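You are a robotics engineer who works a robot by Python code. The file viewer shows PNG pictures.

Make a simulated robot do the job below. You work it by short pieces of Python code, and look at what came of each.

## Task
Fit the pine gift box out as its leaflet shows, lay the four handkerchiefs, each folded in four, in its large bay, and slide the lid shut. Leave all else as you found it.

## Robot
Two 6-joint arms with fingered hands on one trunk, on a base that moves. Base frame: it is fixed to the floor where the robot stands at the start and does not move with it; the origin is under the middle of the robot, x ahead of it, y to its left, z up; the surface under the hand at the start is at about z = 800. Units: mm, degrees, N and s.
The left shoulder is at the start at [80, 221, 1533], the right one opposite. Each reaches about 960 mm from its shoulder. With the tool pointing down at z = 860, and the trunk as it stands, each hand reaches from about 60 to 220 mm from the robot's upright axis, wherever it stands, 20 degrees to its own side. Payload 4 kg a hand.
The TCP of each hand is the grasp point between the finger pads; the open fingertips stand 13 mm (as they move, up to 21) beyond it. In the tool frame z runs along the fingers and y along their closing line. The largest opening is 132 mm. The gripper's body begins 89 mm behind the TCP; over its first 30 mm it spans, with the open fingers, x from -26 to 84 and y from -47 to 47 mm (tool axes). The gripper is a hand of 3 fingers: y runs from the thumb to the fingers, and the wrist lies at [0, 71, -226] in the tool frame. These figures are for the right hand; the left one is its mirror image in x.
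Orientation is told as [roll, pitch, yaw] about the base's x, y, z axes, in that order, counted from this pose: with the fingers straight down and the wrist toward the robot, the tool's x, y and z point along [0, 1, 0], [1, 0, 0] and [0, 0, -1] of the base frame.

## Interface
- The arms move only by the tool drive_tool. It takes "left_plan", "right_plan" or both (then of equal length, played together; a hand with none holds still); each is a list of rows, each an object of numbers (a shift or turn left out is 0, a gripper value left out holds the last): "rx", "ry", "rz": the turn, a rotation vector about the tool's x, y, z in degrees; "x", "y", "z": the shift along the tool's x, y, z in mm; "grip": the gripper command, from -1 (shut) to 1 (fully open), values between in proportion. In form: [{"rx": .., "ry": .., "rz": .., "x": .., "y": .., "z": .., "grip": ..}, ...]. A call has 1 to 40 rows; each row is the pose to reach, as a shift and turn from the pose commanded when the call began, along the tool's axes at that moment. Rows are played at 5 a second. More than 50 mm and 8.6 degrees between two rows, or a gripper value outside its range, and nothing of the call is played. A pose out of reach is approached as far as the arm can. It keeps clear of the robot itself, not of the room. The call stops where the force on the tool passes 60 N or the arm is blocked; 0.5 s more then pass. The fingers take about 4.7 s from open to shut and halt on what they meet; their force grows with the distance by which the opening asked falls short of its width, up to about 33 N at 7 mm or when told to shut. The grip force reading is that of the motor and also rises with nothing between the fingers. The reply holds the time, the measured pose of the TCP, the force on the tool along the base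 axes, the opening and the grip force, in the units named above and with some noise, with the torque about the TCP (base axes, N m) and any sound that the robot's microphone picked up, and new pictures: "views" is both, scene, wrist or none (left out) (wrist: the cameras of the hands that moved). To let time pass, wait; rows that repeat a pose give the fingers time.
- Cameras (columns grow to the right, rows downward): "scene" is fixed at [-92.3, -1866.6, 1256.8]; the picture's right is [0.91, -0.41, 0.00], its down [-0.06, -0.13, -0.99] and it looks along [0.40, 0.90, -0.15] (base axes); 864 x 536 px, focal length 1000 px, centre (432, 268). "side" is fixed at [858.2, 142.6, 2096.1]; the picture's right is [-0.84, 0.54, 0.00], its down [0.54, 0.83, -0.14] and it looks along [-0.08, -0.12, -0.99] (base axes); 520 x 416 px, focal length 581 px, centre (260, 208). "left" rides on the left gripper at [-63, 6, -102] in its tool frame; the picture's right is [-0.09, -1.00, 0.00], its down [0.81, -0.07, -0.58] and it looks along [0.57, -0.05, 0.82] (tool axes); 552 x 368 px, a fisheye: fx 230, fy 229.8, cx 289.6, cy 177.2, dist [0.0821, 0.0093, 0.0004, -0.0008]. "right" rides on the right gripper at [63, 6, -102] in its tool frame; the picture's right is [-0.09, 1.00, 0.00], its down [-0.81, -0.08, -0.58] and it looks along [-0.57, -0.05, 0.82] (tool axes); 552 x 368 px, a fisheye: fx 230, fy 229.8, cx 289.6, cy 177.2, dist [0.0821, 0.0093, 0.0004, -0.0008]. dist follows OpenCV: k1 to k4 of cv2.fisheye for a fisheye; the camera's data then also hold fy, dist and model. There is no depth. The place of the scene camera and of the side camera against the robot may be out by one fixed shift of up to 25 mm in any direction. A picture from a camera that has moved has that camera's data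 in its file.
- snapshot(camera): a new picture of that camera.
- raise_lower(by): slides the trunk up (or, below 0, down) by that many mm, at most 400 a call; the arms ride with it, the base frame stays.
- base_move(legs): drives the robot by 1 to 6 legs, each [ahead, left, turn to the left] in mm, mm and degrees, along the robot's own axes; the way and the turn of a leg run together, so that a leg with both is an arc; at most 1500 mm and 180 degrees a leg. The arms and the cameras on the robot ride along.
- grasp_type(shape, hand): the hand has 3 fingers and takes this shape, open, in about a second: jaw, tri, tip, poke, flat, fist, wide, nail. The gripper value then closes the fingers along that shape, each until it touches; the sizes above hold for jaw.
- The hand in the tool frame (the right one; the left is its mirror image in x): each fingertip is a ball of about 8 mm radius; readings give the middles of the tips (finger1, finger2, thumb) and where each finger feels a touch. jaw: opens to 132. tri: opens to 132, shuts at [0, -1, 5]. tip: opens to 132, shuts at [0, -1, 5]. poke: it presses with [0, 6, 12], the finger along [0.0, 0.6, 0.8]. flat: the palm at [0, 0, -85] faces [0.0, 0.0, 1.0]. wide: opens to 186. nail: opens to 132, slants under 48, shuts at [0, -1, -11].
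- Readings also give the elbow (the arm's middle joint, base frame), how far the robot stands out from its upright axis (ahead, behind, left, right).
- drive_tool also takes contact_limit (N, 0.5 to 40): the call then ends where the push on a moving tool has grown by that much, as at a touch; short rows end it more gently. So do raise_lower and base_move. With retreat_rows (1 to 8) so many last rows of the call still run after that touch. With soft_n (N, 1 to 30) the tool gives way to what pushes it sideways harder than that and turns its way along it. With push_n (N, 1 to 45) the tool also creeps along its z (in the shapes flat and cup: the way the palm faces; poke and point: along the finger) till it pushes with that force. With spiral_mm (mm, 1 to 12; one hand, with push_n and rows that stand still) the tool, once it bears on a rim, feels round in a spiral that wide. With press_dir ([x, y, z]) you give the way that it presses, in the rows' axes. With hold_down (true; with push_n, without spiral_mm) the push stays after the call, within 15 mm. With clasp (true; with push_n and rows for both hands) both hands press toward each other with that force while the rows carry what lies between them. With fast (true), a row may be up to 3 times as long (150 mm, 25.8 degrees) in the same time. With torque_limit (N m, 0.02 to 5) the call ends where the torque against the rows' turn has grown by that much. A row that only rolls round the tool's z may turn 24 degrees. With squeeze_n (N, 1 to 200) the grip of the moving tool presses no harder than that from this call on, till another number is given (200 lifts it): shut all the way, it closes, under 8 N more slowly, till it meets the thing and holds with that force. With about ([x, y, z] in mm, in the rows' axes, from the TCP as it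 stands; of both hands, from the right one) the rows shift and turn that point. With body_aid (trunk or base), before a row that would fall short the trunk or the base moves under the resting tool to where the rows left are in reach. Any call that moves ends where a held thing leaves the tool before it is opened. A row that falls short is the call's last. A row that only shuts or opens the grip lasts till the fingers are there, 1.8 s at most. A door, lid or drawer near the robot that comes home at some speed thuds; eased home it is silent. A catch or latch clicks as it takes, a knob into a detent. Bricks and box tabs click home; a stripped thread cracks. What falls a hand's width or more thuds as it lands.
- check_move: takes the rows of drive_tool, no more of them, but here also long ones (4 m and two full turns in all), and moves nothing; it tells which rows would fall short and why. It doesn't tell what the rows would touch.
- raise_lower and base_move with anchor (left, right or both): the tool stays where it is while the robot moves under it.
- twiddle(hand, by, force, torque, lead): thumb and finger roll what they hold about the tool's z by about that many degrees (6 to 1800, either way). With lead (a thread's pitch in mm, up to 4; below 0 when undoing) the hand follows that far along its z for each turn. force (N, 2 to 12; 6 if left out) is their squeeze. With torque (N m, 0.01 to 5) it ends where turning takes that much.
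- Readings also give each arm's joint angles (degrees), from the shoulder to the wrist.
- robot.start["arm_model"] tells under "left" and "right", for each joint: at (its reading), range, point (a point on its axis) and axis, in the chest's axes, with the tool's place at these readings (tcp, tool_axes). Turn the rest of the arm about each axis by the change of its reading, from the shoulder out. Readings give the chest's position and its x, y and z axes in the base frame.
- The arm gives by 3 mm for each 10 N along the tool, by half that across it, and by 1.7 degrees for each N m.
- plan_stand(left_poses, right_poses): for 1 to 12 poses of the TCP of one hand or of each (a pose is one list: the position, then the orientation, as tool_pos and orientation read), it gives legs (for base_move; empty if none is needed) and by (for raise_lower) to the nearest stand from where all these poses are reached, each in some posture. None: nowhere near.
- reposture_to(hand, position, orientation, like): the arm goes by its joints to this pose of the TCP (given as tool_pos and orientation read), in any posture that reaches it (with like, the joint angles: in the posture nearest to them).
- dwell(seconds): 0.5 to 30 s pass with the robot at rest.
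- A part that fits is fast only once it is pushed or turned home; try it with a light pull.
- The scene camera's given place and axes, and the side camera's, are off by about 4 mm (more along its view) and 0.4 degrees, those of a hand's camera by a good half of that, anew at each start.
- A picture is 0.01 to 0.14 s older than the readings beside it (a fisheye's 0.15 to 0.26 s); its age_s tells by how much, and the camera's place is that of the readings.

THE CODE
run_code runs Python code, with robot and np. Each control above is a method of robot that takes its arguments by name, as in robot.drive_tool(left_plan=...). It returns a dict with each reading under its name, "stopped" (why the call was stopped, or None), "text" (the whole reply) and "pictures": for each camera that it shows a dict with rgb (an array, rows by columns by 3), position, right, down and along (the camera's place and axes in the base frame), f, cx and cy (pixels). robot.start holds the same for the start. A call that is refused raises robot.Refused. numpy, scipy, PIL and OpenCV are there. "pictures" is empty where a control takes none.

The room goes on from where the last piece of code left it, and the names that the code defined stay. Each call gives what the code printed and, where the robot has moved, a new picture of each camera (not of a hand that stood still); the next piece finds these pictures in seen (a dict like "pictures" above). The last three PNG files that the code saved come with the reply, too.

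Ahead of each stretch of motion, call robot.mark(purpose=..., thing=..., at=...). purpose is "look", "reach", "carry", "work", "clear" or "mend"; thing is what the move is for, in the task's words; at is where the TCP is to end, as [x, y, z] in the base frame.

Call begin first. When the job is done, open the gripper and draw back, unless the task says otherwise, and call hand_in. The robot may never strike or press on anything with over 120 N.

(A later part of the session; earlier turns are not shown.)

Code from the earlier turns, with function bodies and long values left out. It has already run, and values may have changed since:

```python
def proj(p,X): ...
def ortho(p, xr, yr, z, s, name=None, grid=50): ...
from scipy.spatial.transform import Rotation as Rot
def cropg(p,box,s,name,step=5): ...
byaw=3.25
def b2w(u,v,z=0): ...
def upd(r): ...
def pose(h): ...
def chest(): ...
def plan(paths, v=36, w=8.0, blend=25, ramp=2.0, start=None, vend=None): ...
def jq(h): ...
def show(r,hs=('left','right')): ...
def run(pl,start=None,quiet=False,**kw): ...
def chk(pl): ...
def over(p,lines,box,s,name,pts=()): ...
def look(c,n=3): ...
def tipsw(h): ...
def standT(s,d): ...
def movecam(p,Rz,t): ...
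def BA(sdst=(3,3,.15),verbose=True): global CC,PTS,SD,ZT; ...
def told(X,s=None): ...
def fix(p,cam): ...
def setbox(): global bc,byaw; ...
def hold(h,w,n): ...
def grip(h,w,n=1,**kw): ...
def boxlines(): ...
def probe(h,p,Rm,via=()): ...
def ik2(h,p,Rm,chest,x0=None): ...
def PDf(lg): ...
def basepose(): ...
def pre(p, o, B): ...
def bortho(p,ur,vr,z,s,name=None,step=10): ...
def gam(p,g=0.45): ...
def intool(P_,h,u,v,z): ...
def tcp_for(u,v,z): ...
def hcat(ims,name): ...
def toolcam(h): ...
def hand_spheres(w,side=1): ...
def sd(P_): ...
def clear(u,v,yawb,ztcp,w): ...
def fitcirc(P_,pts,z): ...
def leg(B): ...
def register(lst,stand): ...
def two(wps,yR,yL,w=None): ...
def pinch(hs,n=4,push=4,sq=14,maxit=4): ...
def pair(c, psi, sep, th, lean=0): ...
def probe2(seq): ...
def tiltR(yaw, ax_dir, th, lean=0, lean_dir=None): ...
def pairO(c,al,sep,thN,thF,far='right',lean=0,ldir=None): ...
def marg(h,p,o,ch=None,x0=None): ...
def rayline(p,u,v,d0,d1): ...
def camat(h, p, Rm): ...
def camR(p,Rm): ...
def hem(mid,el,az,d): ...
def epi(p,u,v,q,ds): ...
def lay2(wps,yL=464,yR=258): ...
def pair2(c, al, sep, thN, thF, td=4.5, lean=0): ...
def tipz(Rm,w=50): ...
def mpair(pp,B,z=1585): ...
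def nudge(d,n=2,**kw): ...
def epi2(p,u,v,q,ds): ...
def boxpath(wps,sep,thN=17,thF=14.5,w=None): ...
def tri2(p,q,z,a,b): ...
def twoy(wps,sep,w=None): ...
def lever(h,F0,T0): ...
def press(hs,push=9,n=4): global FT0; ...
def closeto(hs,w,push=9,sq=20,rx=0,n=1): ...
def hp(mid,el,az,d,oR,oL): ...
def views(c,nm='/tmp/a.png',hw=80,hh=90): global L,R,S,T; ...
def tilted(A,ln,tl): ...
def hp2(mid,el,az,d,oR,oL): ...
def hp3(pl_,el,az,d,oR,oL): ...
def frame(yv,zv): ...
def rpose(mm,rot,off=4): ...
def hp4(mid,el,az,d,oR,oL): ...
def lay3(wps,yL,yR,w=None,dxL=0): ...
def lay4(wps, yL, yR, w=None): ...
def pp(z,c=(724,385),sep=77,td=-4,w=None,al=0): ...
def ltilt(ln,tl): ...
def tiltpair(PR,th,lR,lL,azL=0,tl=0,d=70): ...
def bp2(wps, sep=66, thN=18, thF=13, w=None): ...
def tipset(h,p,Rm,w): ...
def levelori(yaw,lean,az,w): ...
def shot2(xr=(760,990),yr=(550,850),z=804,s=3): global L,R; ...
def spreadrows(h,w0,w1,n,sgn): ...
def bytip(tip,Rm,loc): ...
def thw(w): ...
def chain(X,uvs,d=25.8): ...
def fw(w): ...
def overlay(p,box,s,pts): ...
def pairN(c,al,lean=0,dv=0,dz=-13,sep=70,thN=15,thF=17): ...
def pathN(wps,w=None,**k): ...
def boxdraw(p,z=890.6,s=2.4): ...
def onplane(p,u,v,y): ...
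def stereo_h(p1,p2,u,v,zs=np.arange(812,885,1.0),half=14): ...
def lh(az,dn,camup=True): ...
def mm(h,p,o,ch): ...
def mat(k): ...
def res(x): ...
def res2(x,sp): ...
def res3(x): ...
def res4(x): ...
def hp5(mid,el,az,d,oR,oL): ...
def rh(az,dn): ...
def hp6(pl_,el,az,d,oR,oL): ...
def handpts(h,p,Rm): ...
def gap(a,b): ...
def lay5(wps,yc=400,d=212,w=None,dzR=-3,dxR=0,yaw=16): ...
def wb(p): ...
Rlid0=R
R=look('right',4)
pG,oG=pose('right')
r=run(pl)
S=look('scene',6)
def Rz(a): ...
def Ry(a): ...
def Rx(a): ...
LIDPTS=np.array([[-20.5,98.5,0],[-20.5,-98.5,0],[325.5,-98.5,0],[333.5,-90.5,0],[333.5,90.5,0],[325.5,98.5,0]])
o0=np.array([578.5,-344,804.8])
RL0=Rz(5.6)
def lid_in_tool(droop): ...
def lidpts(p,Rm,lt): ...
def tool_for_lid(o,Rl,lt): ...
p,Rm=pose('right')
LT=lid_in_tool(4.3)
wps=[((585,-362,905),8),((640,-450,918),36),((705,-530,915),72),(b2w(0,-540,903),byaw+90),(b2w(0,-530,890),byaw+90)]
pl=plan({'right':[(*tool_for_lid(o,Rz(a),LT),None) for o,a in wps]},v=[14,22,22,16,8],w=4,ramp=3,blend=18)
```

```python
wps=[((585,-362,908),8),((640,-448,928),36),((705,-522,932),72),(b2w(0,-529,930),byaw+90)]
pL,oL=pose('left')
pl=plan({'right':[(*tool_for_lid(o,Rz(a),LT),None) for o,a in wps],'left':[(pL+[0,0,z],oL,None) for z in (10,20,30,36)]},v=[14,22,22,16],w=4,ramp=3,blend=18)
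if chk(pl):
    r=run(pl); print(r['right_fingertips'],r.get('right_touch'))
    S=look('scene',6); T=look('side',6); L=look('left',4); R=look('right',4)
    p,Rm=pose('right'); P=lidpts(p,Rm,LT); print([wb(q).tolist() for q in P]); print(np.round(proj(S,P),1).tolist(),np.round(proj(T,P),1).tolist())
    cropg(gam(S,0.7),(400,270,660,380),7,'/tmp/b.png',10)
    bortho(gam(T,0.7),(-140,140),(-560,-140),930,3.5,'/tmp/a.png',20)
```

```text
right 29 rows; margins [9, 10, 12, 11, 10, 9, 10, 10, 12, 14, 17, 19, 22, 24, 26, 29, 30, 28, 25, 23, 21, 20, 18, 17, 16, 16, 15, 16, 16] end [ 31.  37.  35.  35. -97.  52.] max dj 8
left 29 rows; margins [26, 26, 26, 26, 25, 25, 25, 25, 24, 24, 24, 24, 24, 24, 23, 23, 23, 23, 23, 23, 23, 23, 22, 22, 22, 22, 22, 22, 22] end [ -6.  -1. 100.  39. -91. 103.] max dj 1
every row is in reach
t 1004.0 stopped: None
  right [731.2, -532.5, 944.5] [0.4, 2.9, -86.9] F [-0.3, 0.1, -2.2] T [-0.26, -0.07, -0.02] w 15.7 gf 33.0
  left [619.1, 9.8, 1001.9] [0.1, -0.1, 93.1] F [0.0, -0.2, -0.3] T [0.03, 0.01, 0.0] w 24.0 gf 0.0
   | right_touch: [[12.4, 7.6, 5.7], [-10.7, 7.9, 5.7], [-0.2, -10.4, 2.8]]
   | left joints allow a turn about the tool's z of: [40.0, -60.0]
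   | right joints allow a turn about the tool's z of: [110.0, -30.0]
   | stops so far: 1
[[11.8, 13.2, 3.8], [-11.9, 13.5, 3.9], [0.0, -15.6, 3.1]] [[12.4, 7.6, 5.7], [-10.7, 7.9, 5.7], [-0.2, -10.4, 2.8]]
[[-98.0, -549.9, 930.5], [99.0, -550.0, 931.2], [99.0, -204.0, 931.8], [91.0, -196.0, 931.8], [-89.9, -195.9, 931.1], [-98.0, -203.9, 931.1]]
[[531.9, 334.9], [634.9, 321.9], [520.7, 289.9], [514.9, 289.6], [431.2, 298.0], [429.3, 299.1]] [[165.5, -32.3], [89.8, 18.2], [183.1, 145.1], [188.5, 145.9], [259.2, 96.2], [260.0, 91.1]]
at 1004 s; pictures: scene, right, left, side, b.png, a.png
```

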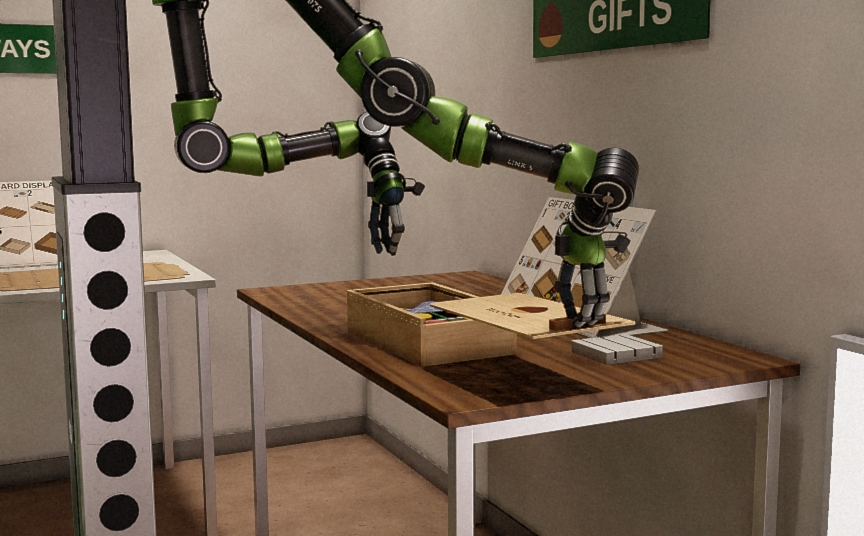

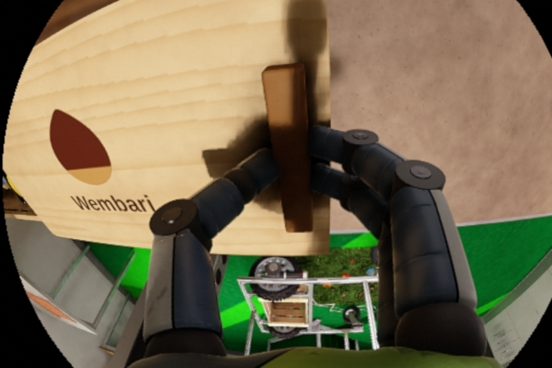

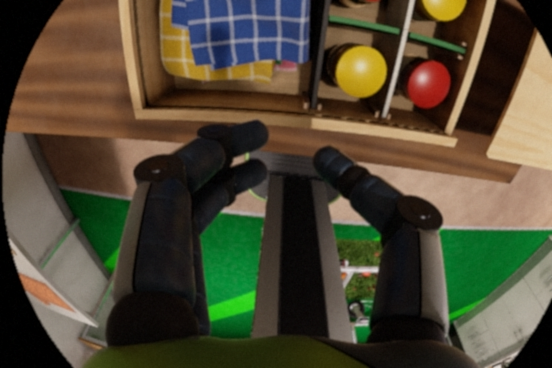

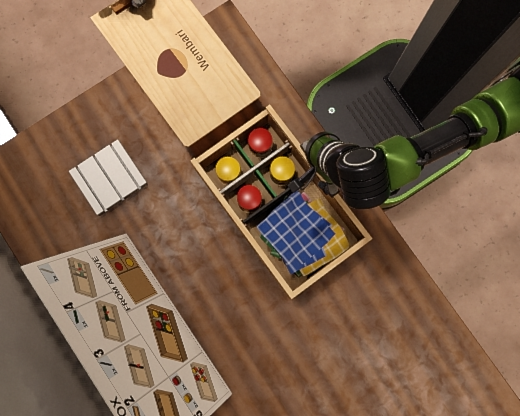

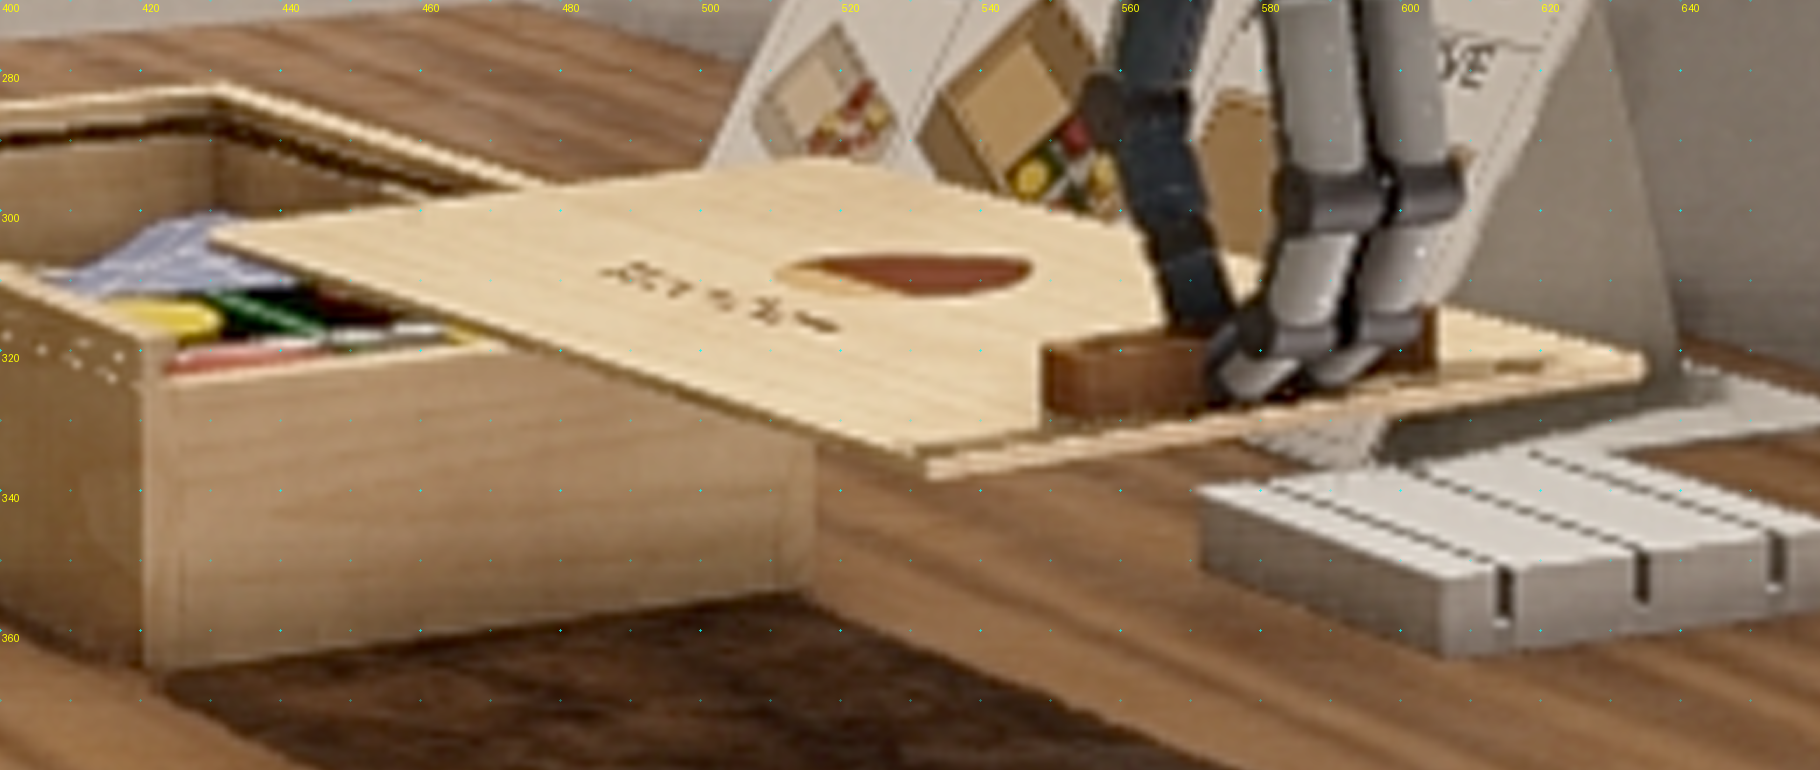

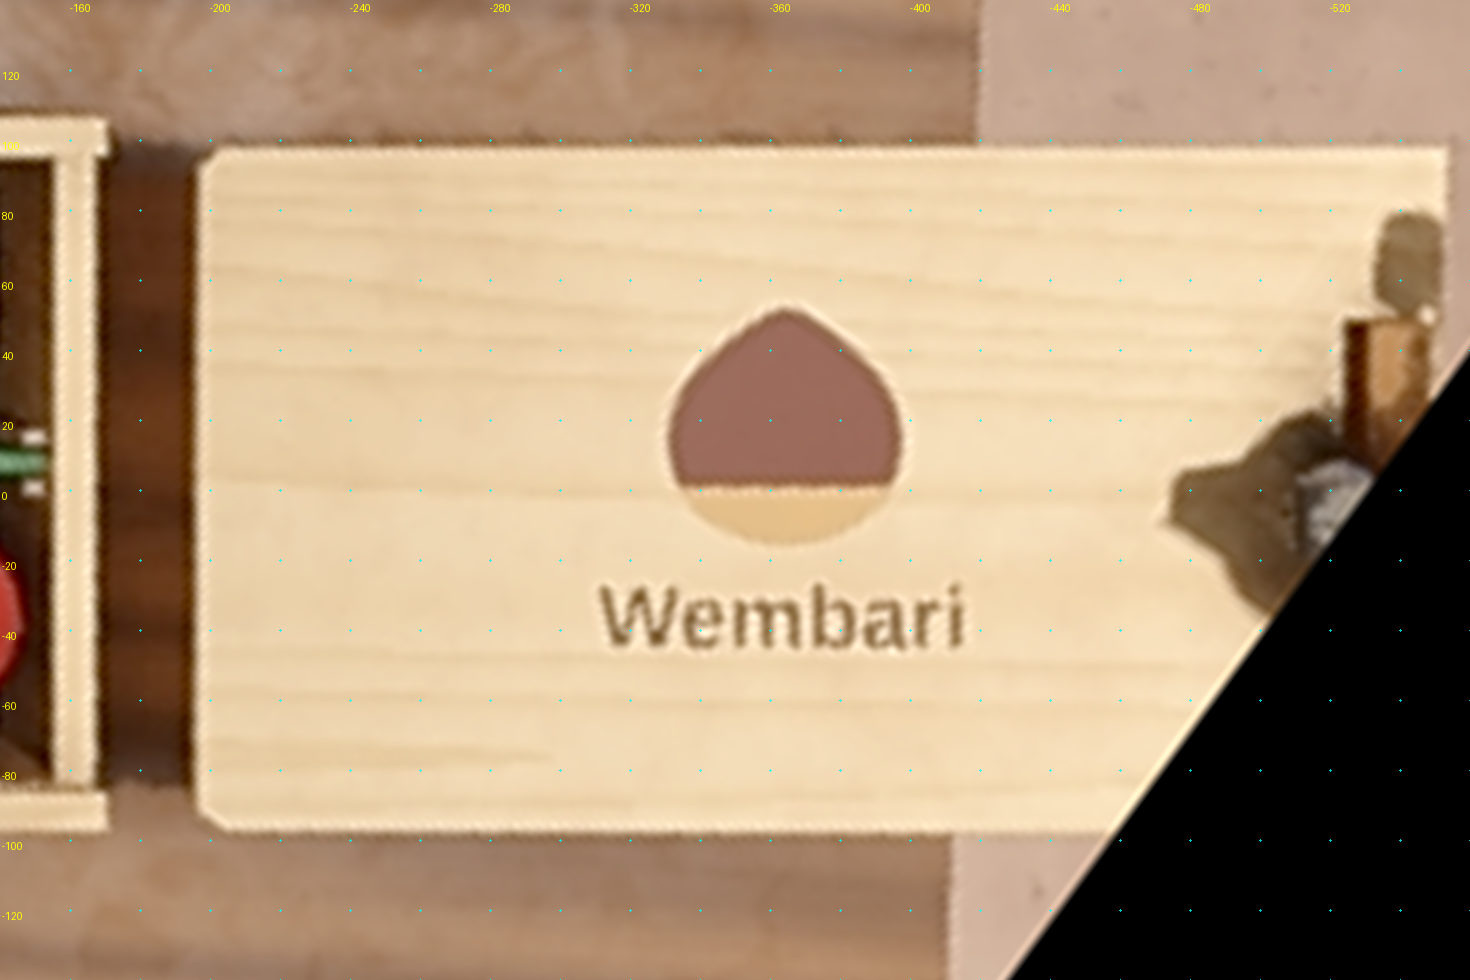

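```python
r=upd(robot.raise_lower(by=-40)); print(chest()[0],pose('right')[0])
LT=lid_in_tool(5.8)
pl=plan({'right':[(*tool_for_lid(b2w(0,-520,889),Rz(byaw+90),LT),None)]},v=3,w=0.6,ramp=1)
if chk(pl):
    r=run(pl); print(r['right_fingertips'],r.get('right_touch'))
    S=look('scene',8); T=look('side',6); L=look('left',5)
    p,Rm=pose('right'); P=lidpts(p,Rm,LT); print([wb(q).tolist() for q in P]); print(np.round(proj(S,P),1).tolist(),np.round(proj(L,P),1).tolist())
    cropg(gam(S,0.8),(410,295,540,340),14,'/tmp/b.png',5)
    hcat([bortho(gam(T,0.8),(-120,120),(-240,-140),889,4,None,10),bortho(gam(L,0.8),(-120,120),(-240,-140),889,4,None,10),cropg(gam(L,0.8),(440,60,552,190),7.4,None,5)],'/tmp/a.png')
```

```text
[ 171.4 -102.2 1543.9] [ 730.6 -532.4  904.8]
right 5 rows; margins [15, 15, 15, 15, 15] end [ 31.  36.  36.  36. -98.  53.] max dj 3
every row is in reach
t 1006.6 stopped: None
  right [730.2, -523.3, 902.5] [0.2, 4.3, -86.9] F [0.5, -0.6, -1.8] T [-0.16, 0.07, 0.01] w 15.7 gf 33.0
   | right_touch: [[12.1, 7.6, 4.4], [-11.2, 9.7, 6.3], [-0.3, -10.0, 2.7]]
   | right joints allow a turn about the tool's z of: [110.0, -20.0]
   | stops so far: 1
[[11.8, 13.2, 3.8], [-11.9, 13.5, 3.9], [0.0, -15.6, 3.1]] [[12.1, 7.6, 4.4], [-11.2, 9.7, 6.3], [-0.3, -10.0, 2.7]]
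[[-98.6, -540.6, 888.9], [98.4, -540.6, 888.9], [98.5, -194.6, 888.9], [90.5, -186.6, 888.9], [-90.5, -186.6, 888.9], [-98.5, -194.6, 888.9]]
[[528.1, 360.2], [630.4, 346.4], [517.7, 311.0], [512.0, 310.7], [428.7, 319.7], [426.8, 320.8]] [[602.0, 181.6], [657.8, 78.8], [555.8, -33.7], [548.8, -29.4], [484.1, 151.7], [485.7, 159.0]]
at 1007 s; pictures: scene, right, left, side, b.png, a.png
```

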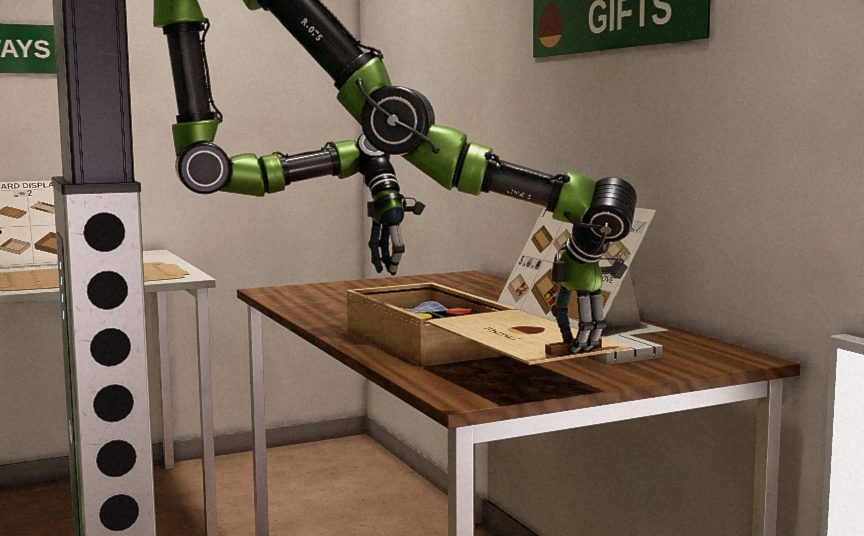

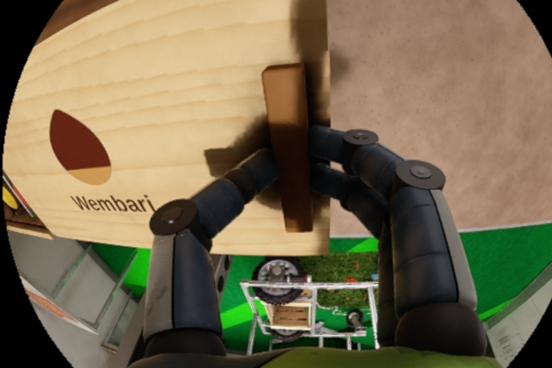

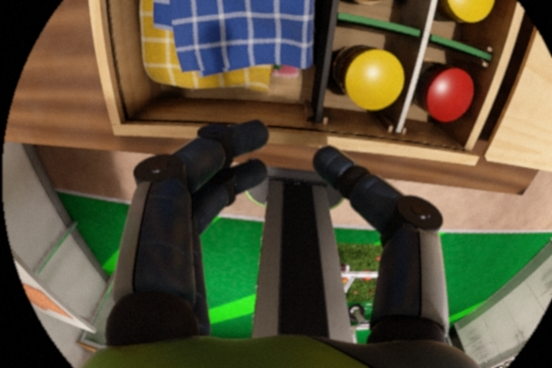

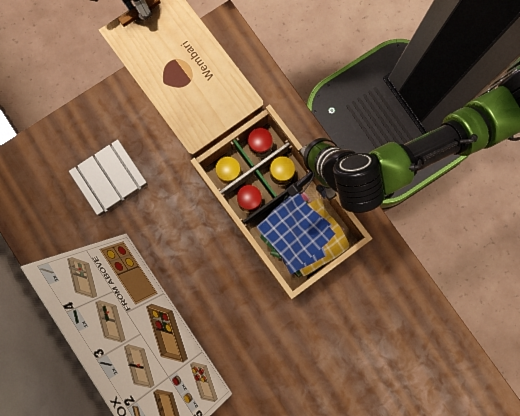

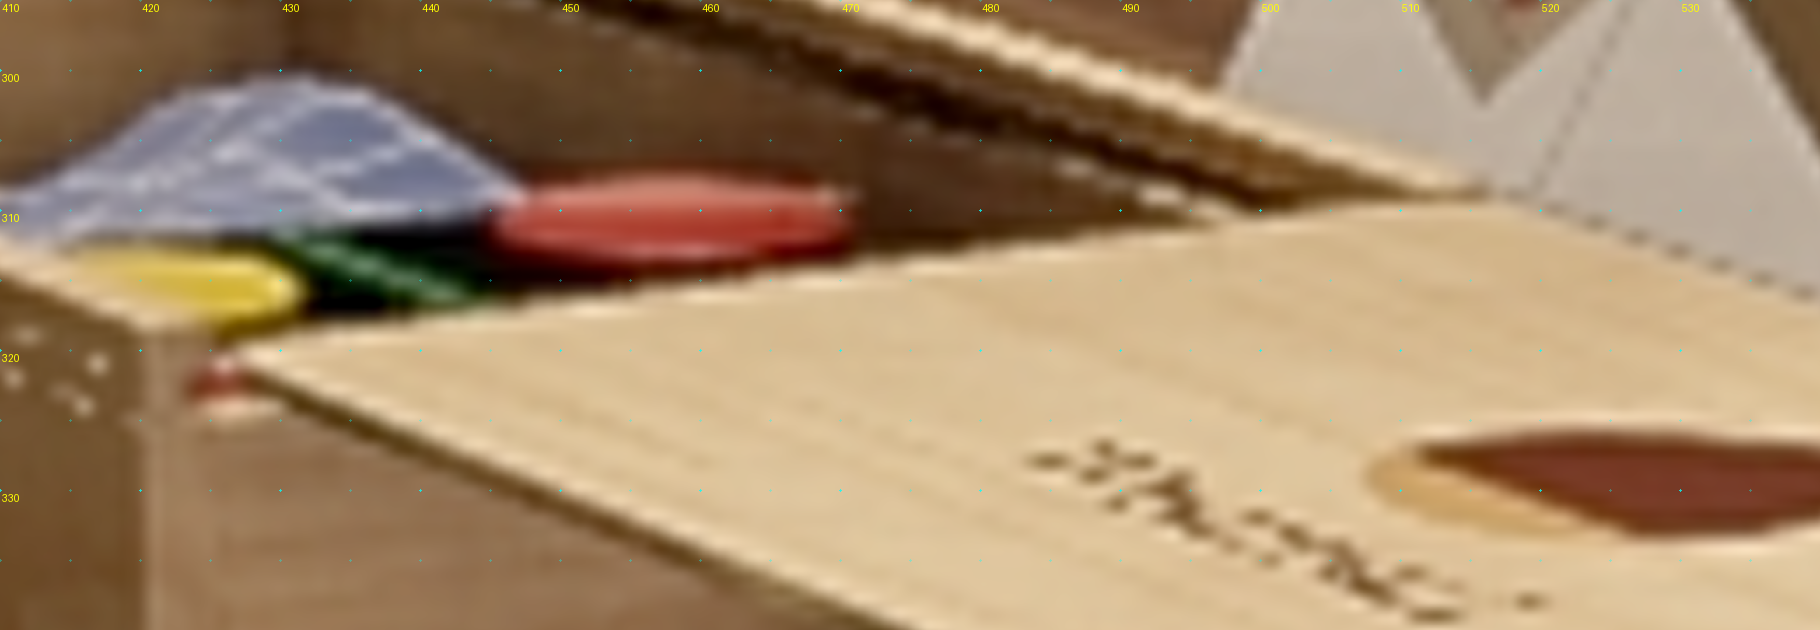

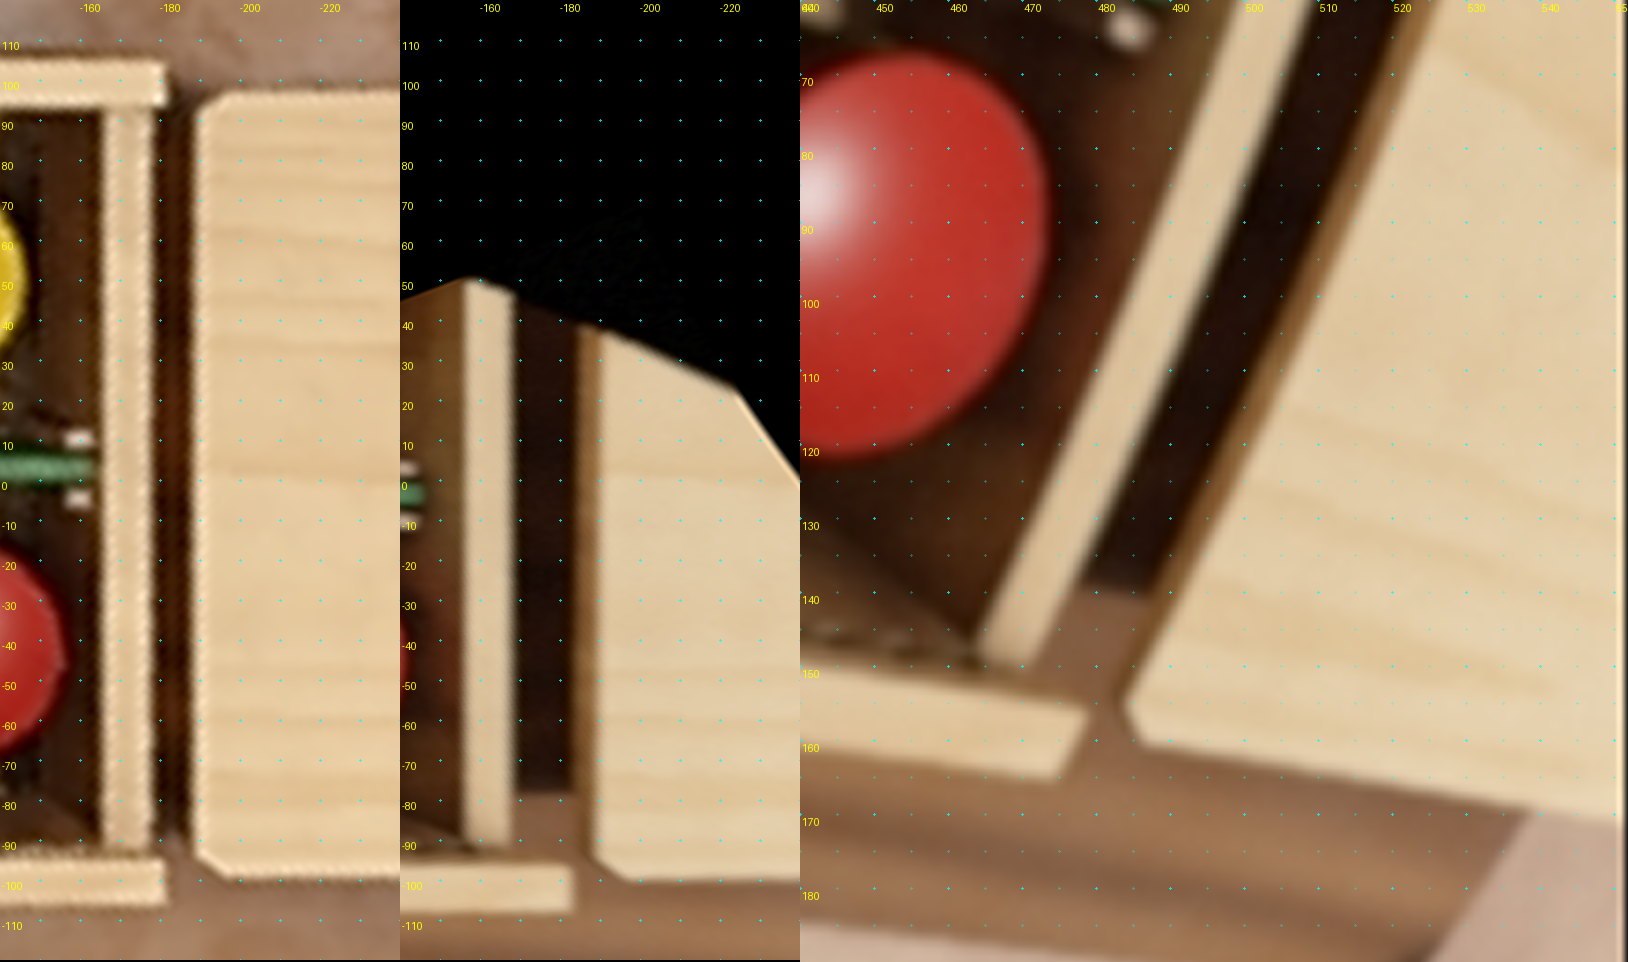

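```python
robot.mark(purpose='work',thing='lid, into its grooves',at=[float(v) for v in b2w(0,-510,898)])
p1,R1_=tool_for_lid(b2w(0.3,-509.5,888.5),Rz(byaw+90),LT)
pl=plan({'right':[(p1,R1_,None)]},v=1.8,ramp=0.01)
r=run(pl,contact_limit=3)
S=look('scene',8); T=look('side',6); L=look('left',5)
p,Rm=pose('right'); P=lidpts(p,Rm,LT); print([wb(q).tolist() for q in P])
cropg(gam(S,0.8),(410,295,540,340),14,'/tmp/b.png',5)
hcat([bortho(gam(T,0.8),(-120,120),(-240,-140),889,4,None,10),cropg(gam(L,0.8),(445,125,505,180),16,None,5)],'/tmp/a.png')
```

```text
t 1008.3 stopped: None
  right [730.1, -513.3, 902.0] [0.2, 4.3, -86.9] F [0.1, -2.6, -1.3] T [-0.15, -0.05, -0.03] w 15.7 gf 32.8
   | right_touch: [[11.7, 8.9, 5.2], [-11.3, 9.4, 7.0], [0.1, -10.1, 2.8]]
   | right joints allow a turn about the tool's z of: [110.0, -30.0]
   | stops so far: 1
[[-98.1, -530.6, 888.4], [98.9, -530.6, 888.4], [98.9, -184.6, 888.4], [90.9, -176.6, 888.4], [-90.1, -176.6, 888.4], [-98.1, -184.6, 888.4]]
at 1008 s; pictures: scene, right, side, b.png, a.png
```

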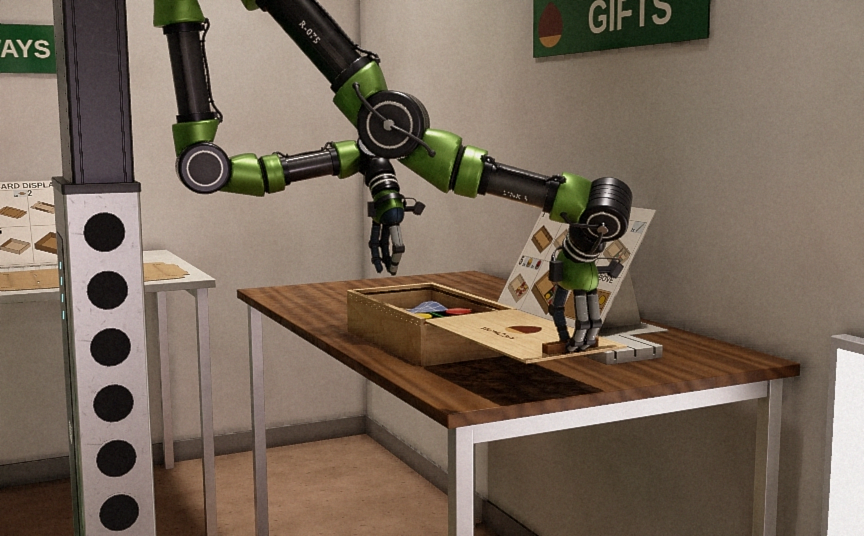

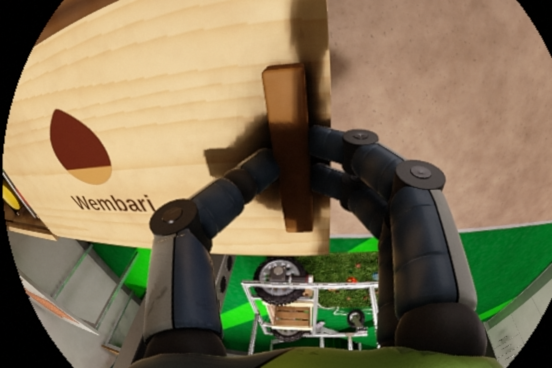

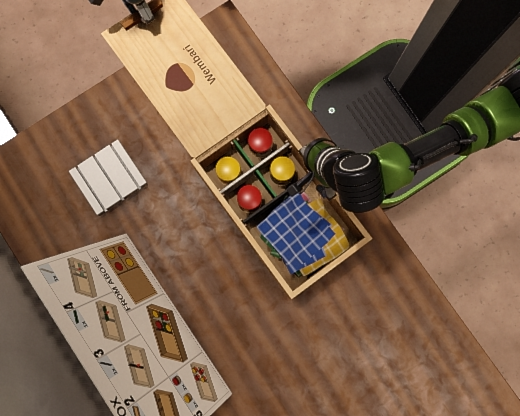

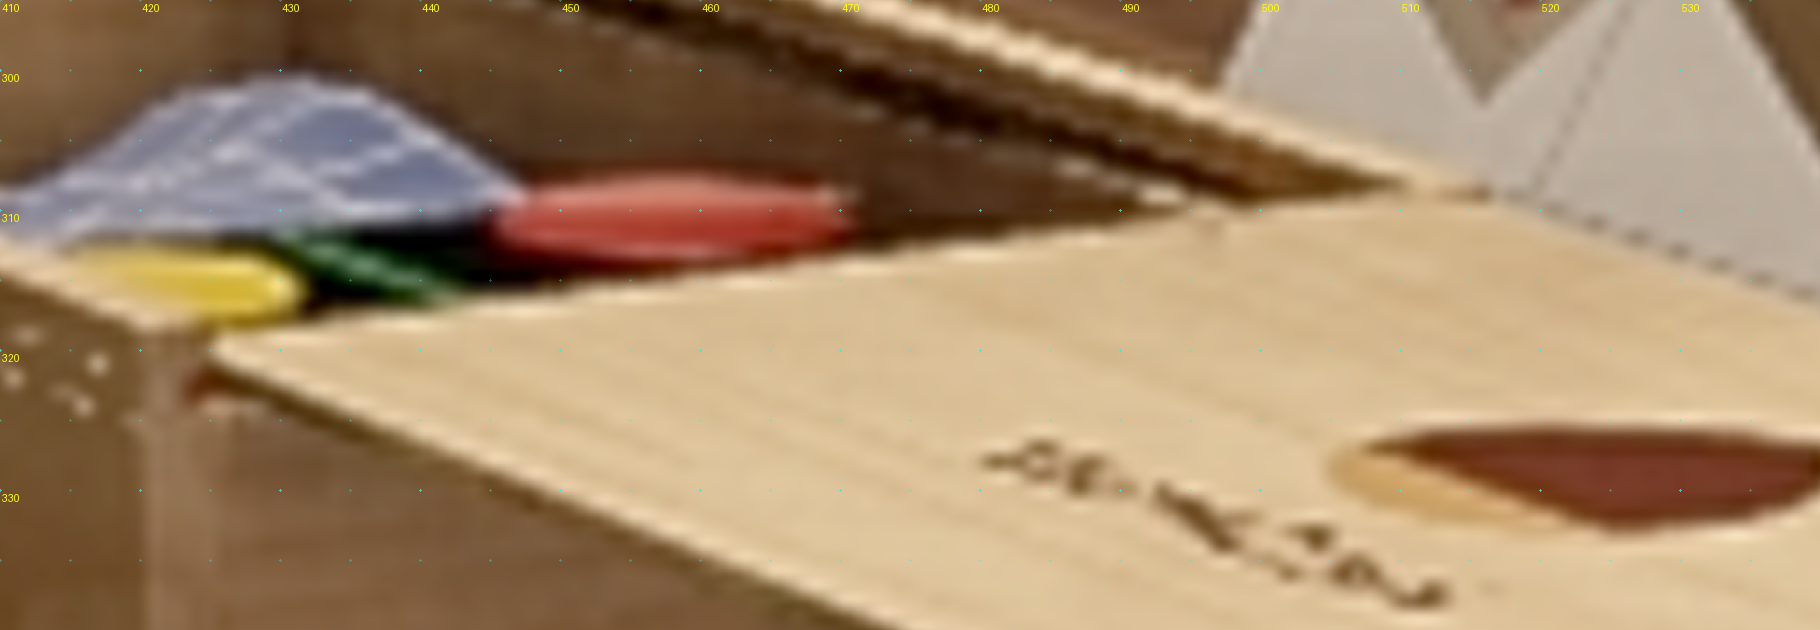

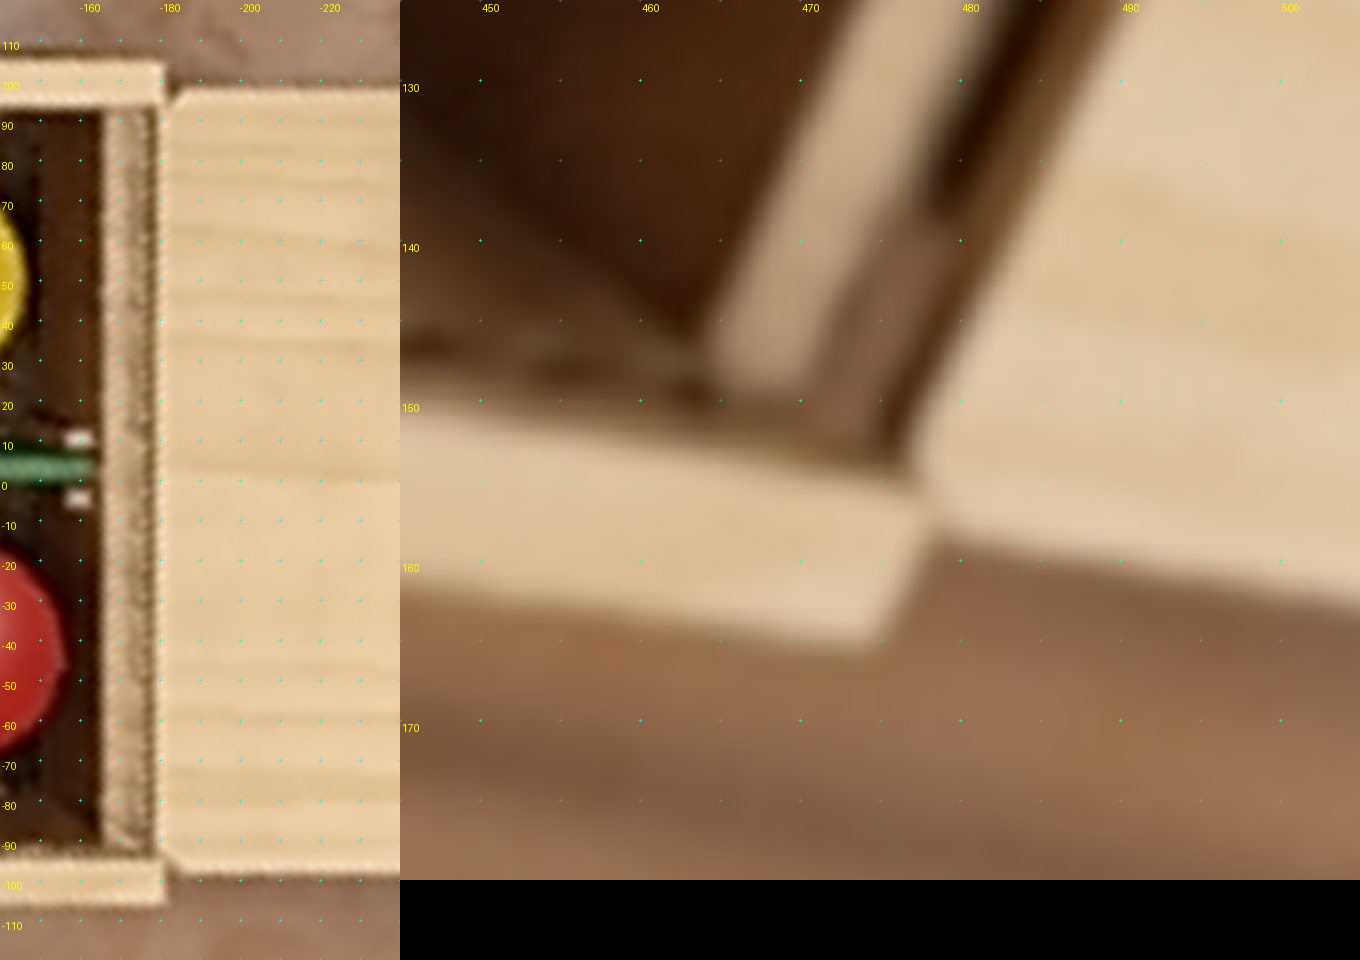

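```python
p1,R1_=tool_for_lid(b2w(0.3,-510.2,884.2),Rz(byaw+90)@Ry(0.7),LT)
pl=plan({'right':[(p1,R1_,None)]},v=1.2,w=0.2,ramp=0.5); print(len(pl['right']))
r=run(pl)
S=look('scene',8); L=look('left',5)
p,Rm=pose('right'); P=lidpts(p,Rm,LT); print([wb(q).tolist() for q in P])
cropg(gam(S,0.8),(410,295,540,340),14,'/tmp/b.png',5)
cropg(gam(L,0.8),(445,125,505,180),16,'/tmp/a.png',5)
```

```text
5
t 1009.5 stopped: None
  right [730.2, -513.2, 898.3] [0.1, 3.8, -86.9] F [0.2, -2.6, -1.2] T [-0.13, -0.02, -0.01] w 15.7 gf 33.0
   | right_touch: [[12.3, 7.2, 4.6], [-10.5, 8.9, 6.3], [0.1, -9.9, 2.7]]
   | right joints allow a turn about the tool's z of: [110.0, -30.0]
   | stops so far: 1
[[-98.0, -530.7, 885.0], [99.0, -530.6, 884.7], [99.0, -184.7, 881.7], [91.0, -176.7, 881.7], [-90.0, -176.7, 881.9], [-98.0, -184.7, 882.0]]
at 1010 s; pictures: scene, right, side, b.png, a.png
```

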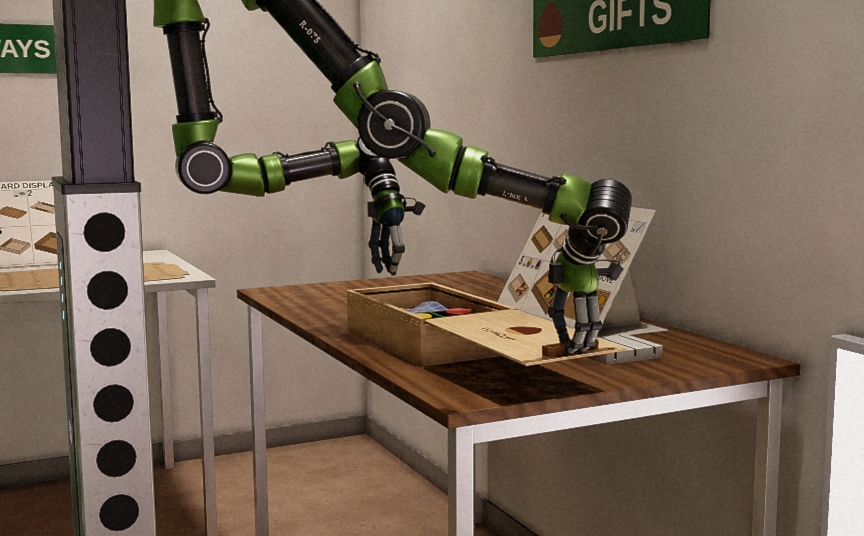

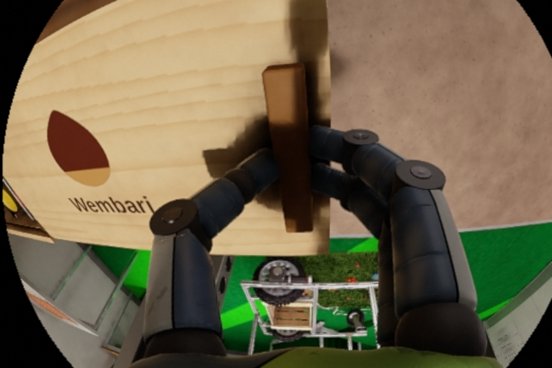

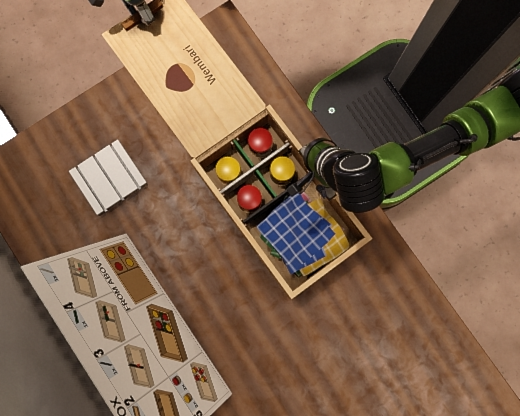

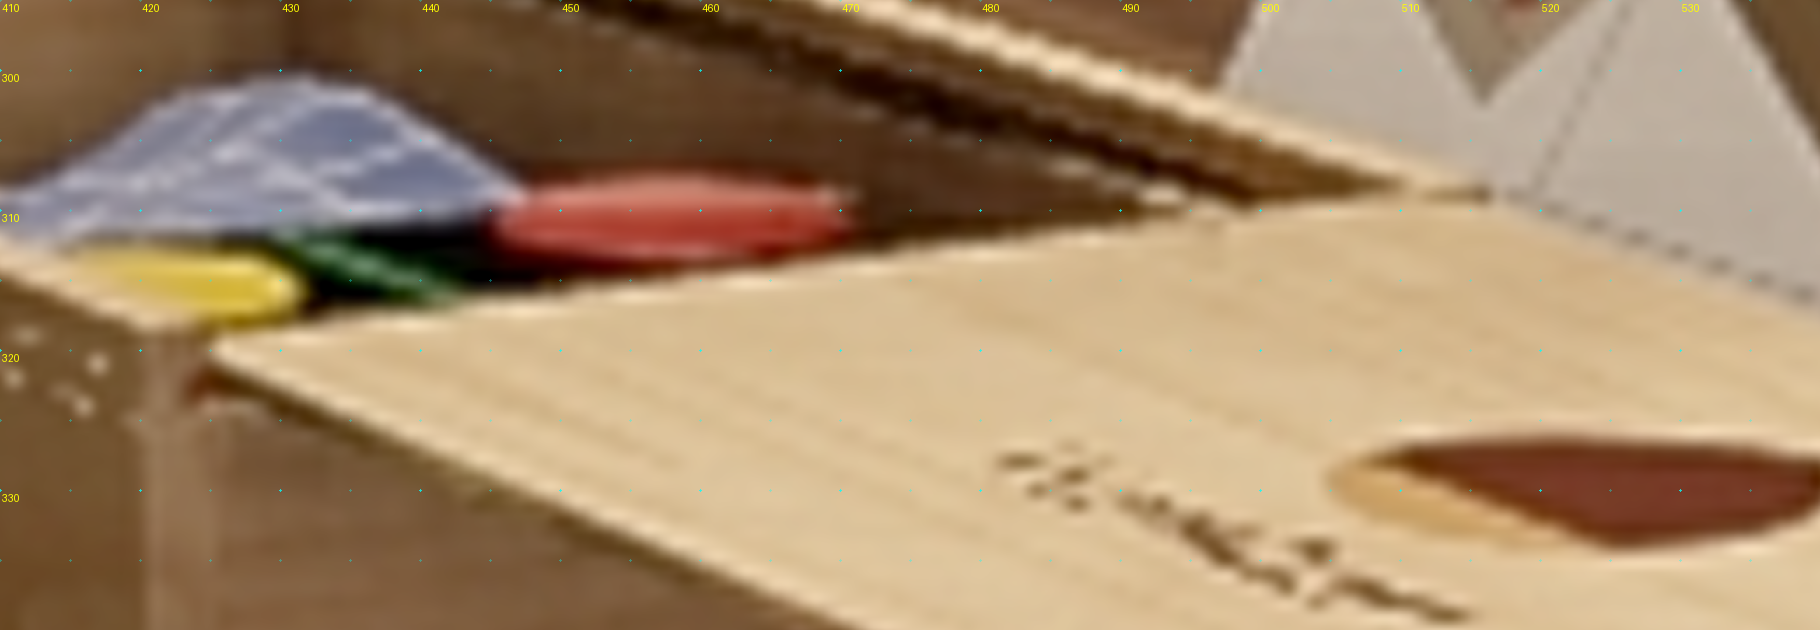

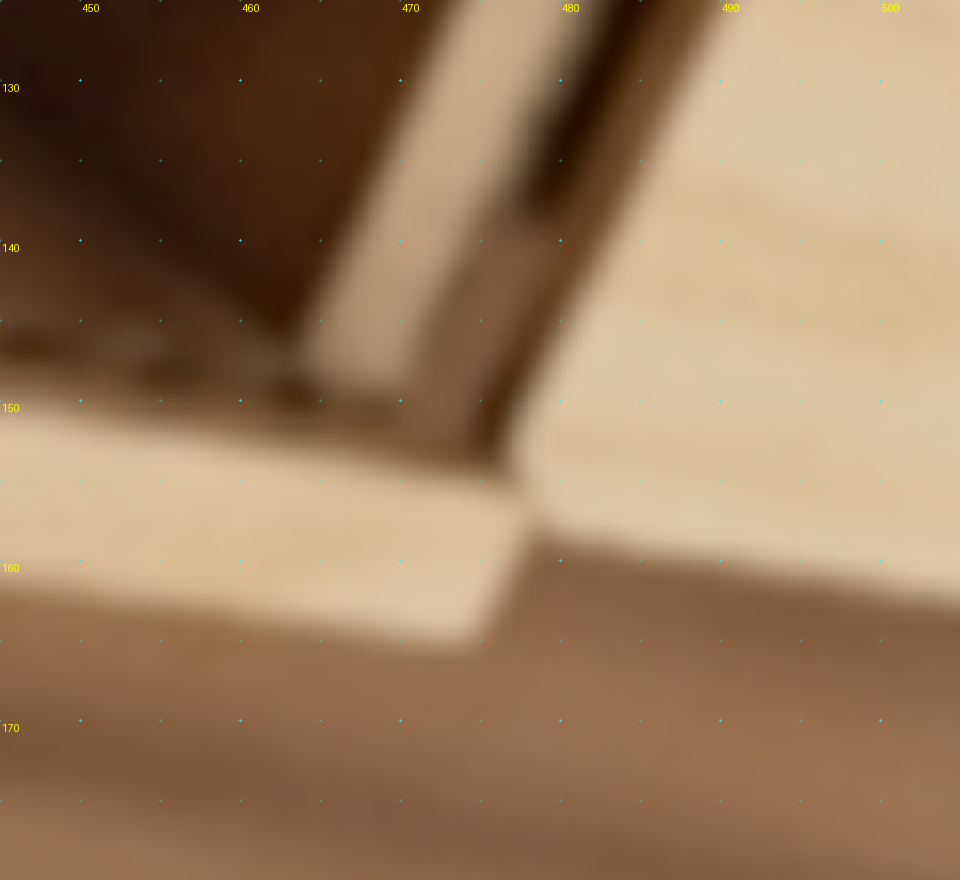

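```python
ev=np.array([-np.sin(np.radians(byaw)),np.cos(np.radians(byaw)),0]); eu=np.array([ev[1],-ev[0],0])
r=nudge({'right':-1.1*ev+[0,0,-0.4]},n=2)
S=look('scene',8); L=look('left',5)
p,Rm=pose('right'); P=lidpts(p,Rm,LT); print([wb(q).tolist() for q in P])
cropg(gam(S,0.8),(410,295,540,340),14,'/tmp/b.png',5)
cropg(gam(L,0.8),(445,125,505,180),16,'/tmp/a.png',5)
```

```text
t 1010.3 stopped: None
  right [729.5, -513.3, 896.9] [0.0, 3.8, -86.9] F [0.7, -1.7, -1.6] T [-0.1, 0.07, -0.01] w 15.7 gf 33.1
   | right_touch: [[11.9, 7.4, 3.9], [-10.9, 9.0, 6.1], [0.0, -10.0, 2.9]]
   | right joints allow a turn about the tool's z of: [110.0, -30.0]
   | stops so far: 1
[[-98.8, -530.7, 883.8], [98.2, -530.7, 883.2], [98.2, -184.7, 880.1], [90.2, -176.7, 880.1], [-90.8, -176.7, 880.7], [-98.8, -184.7, 880.8]]
at 1010 s; pictures: scene, side, b.png, a.png
```

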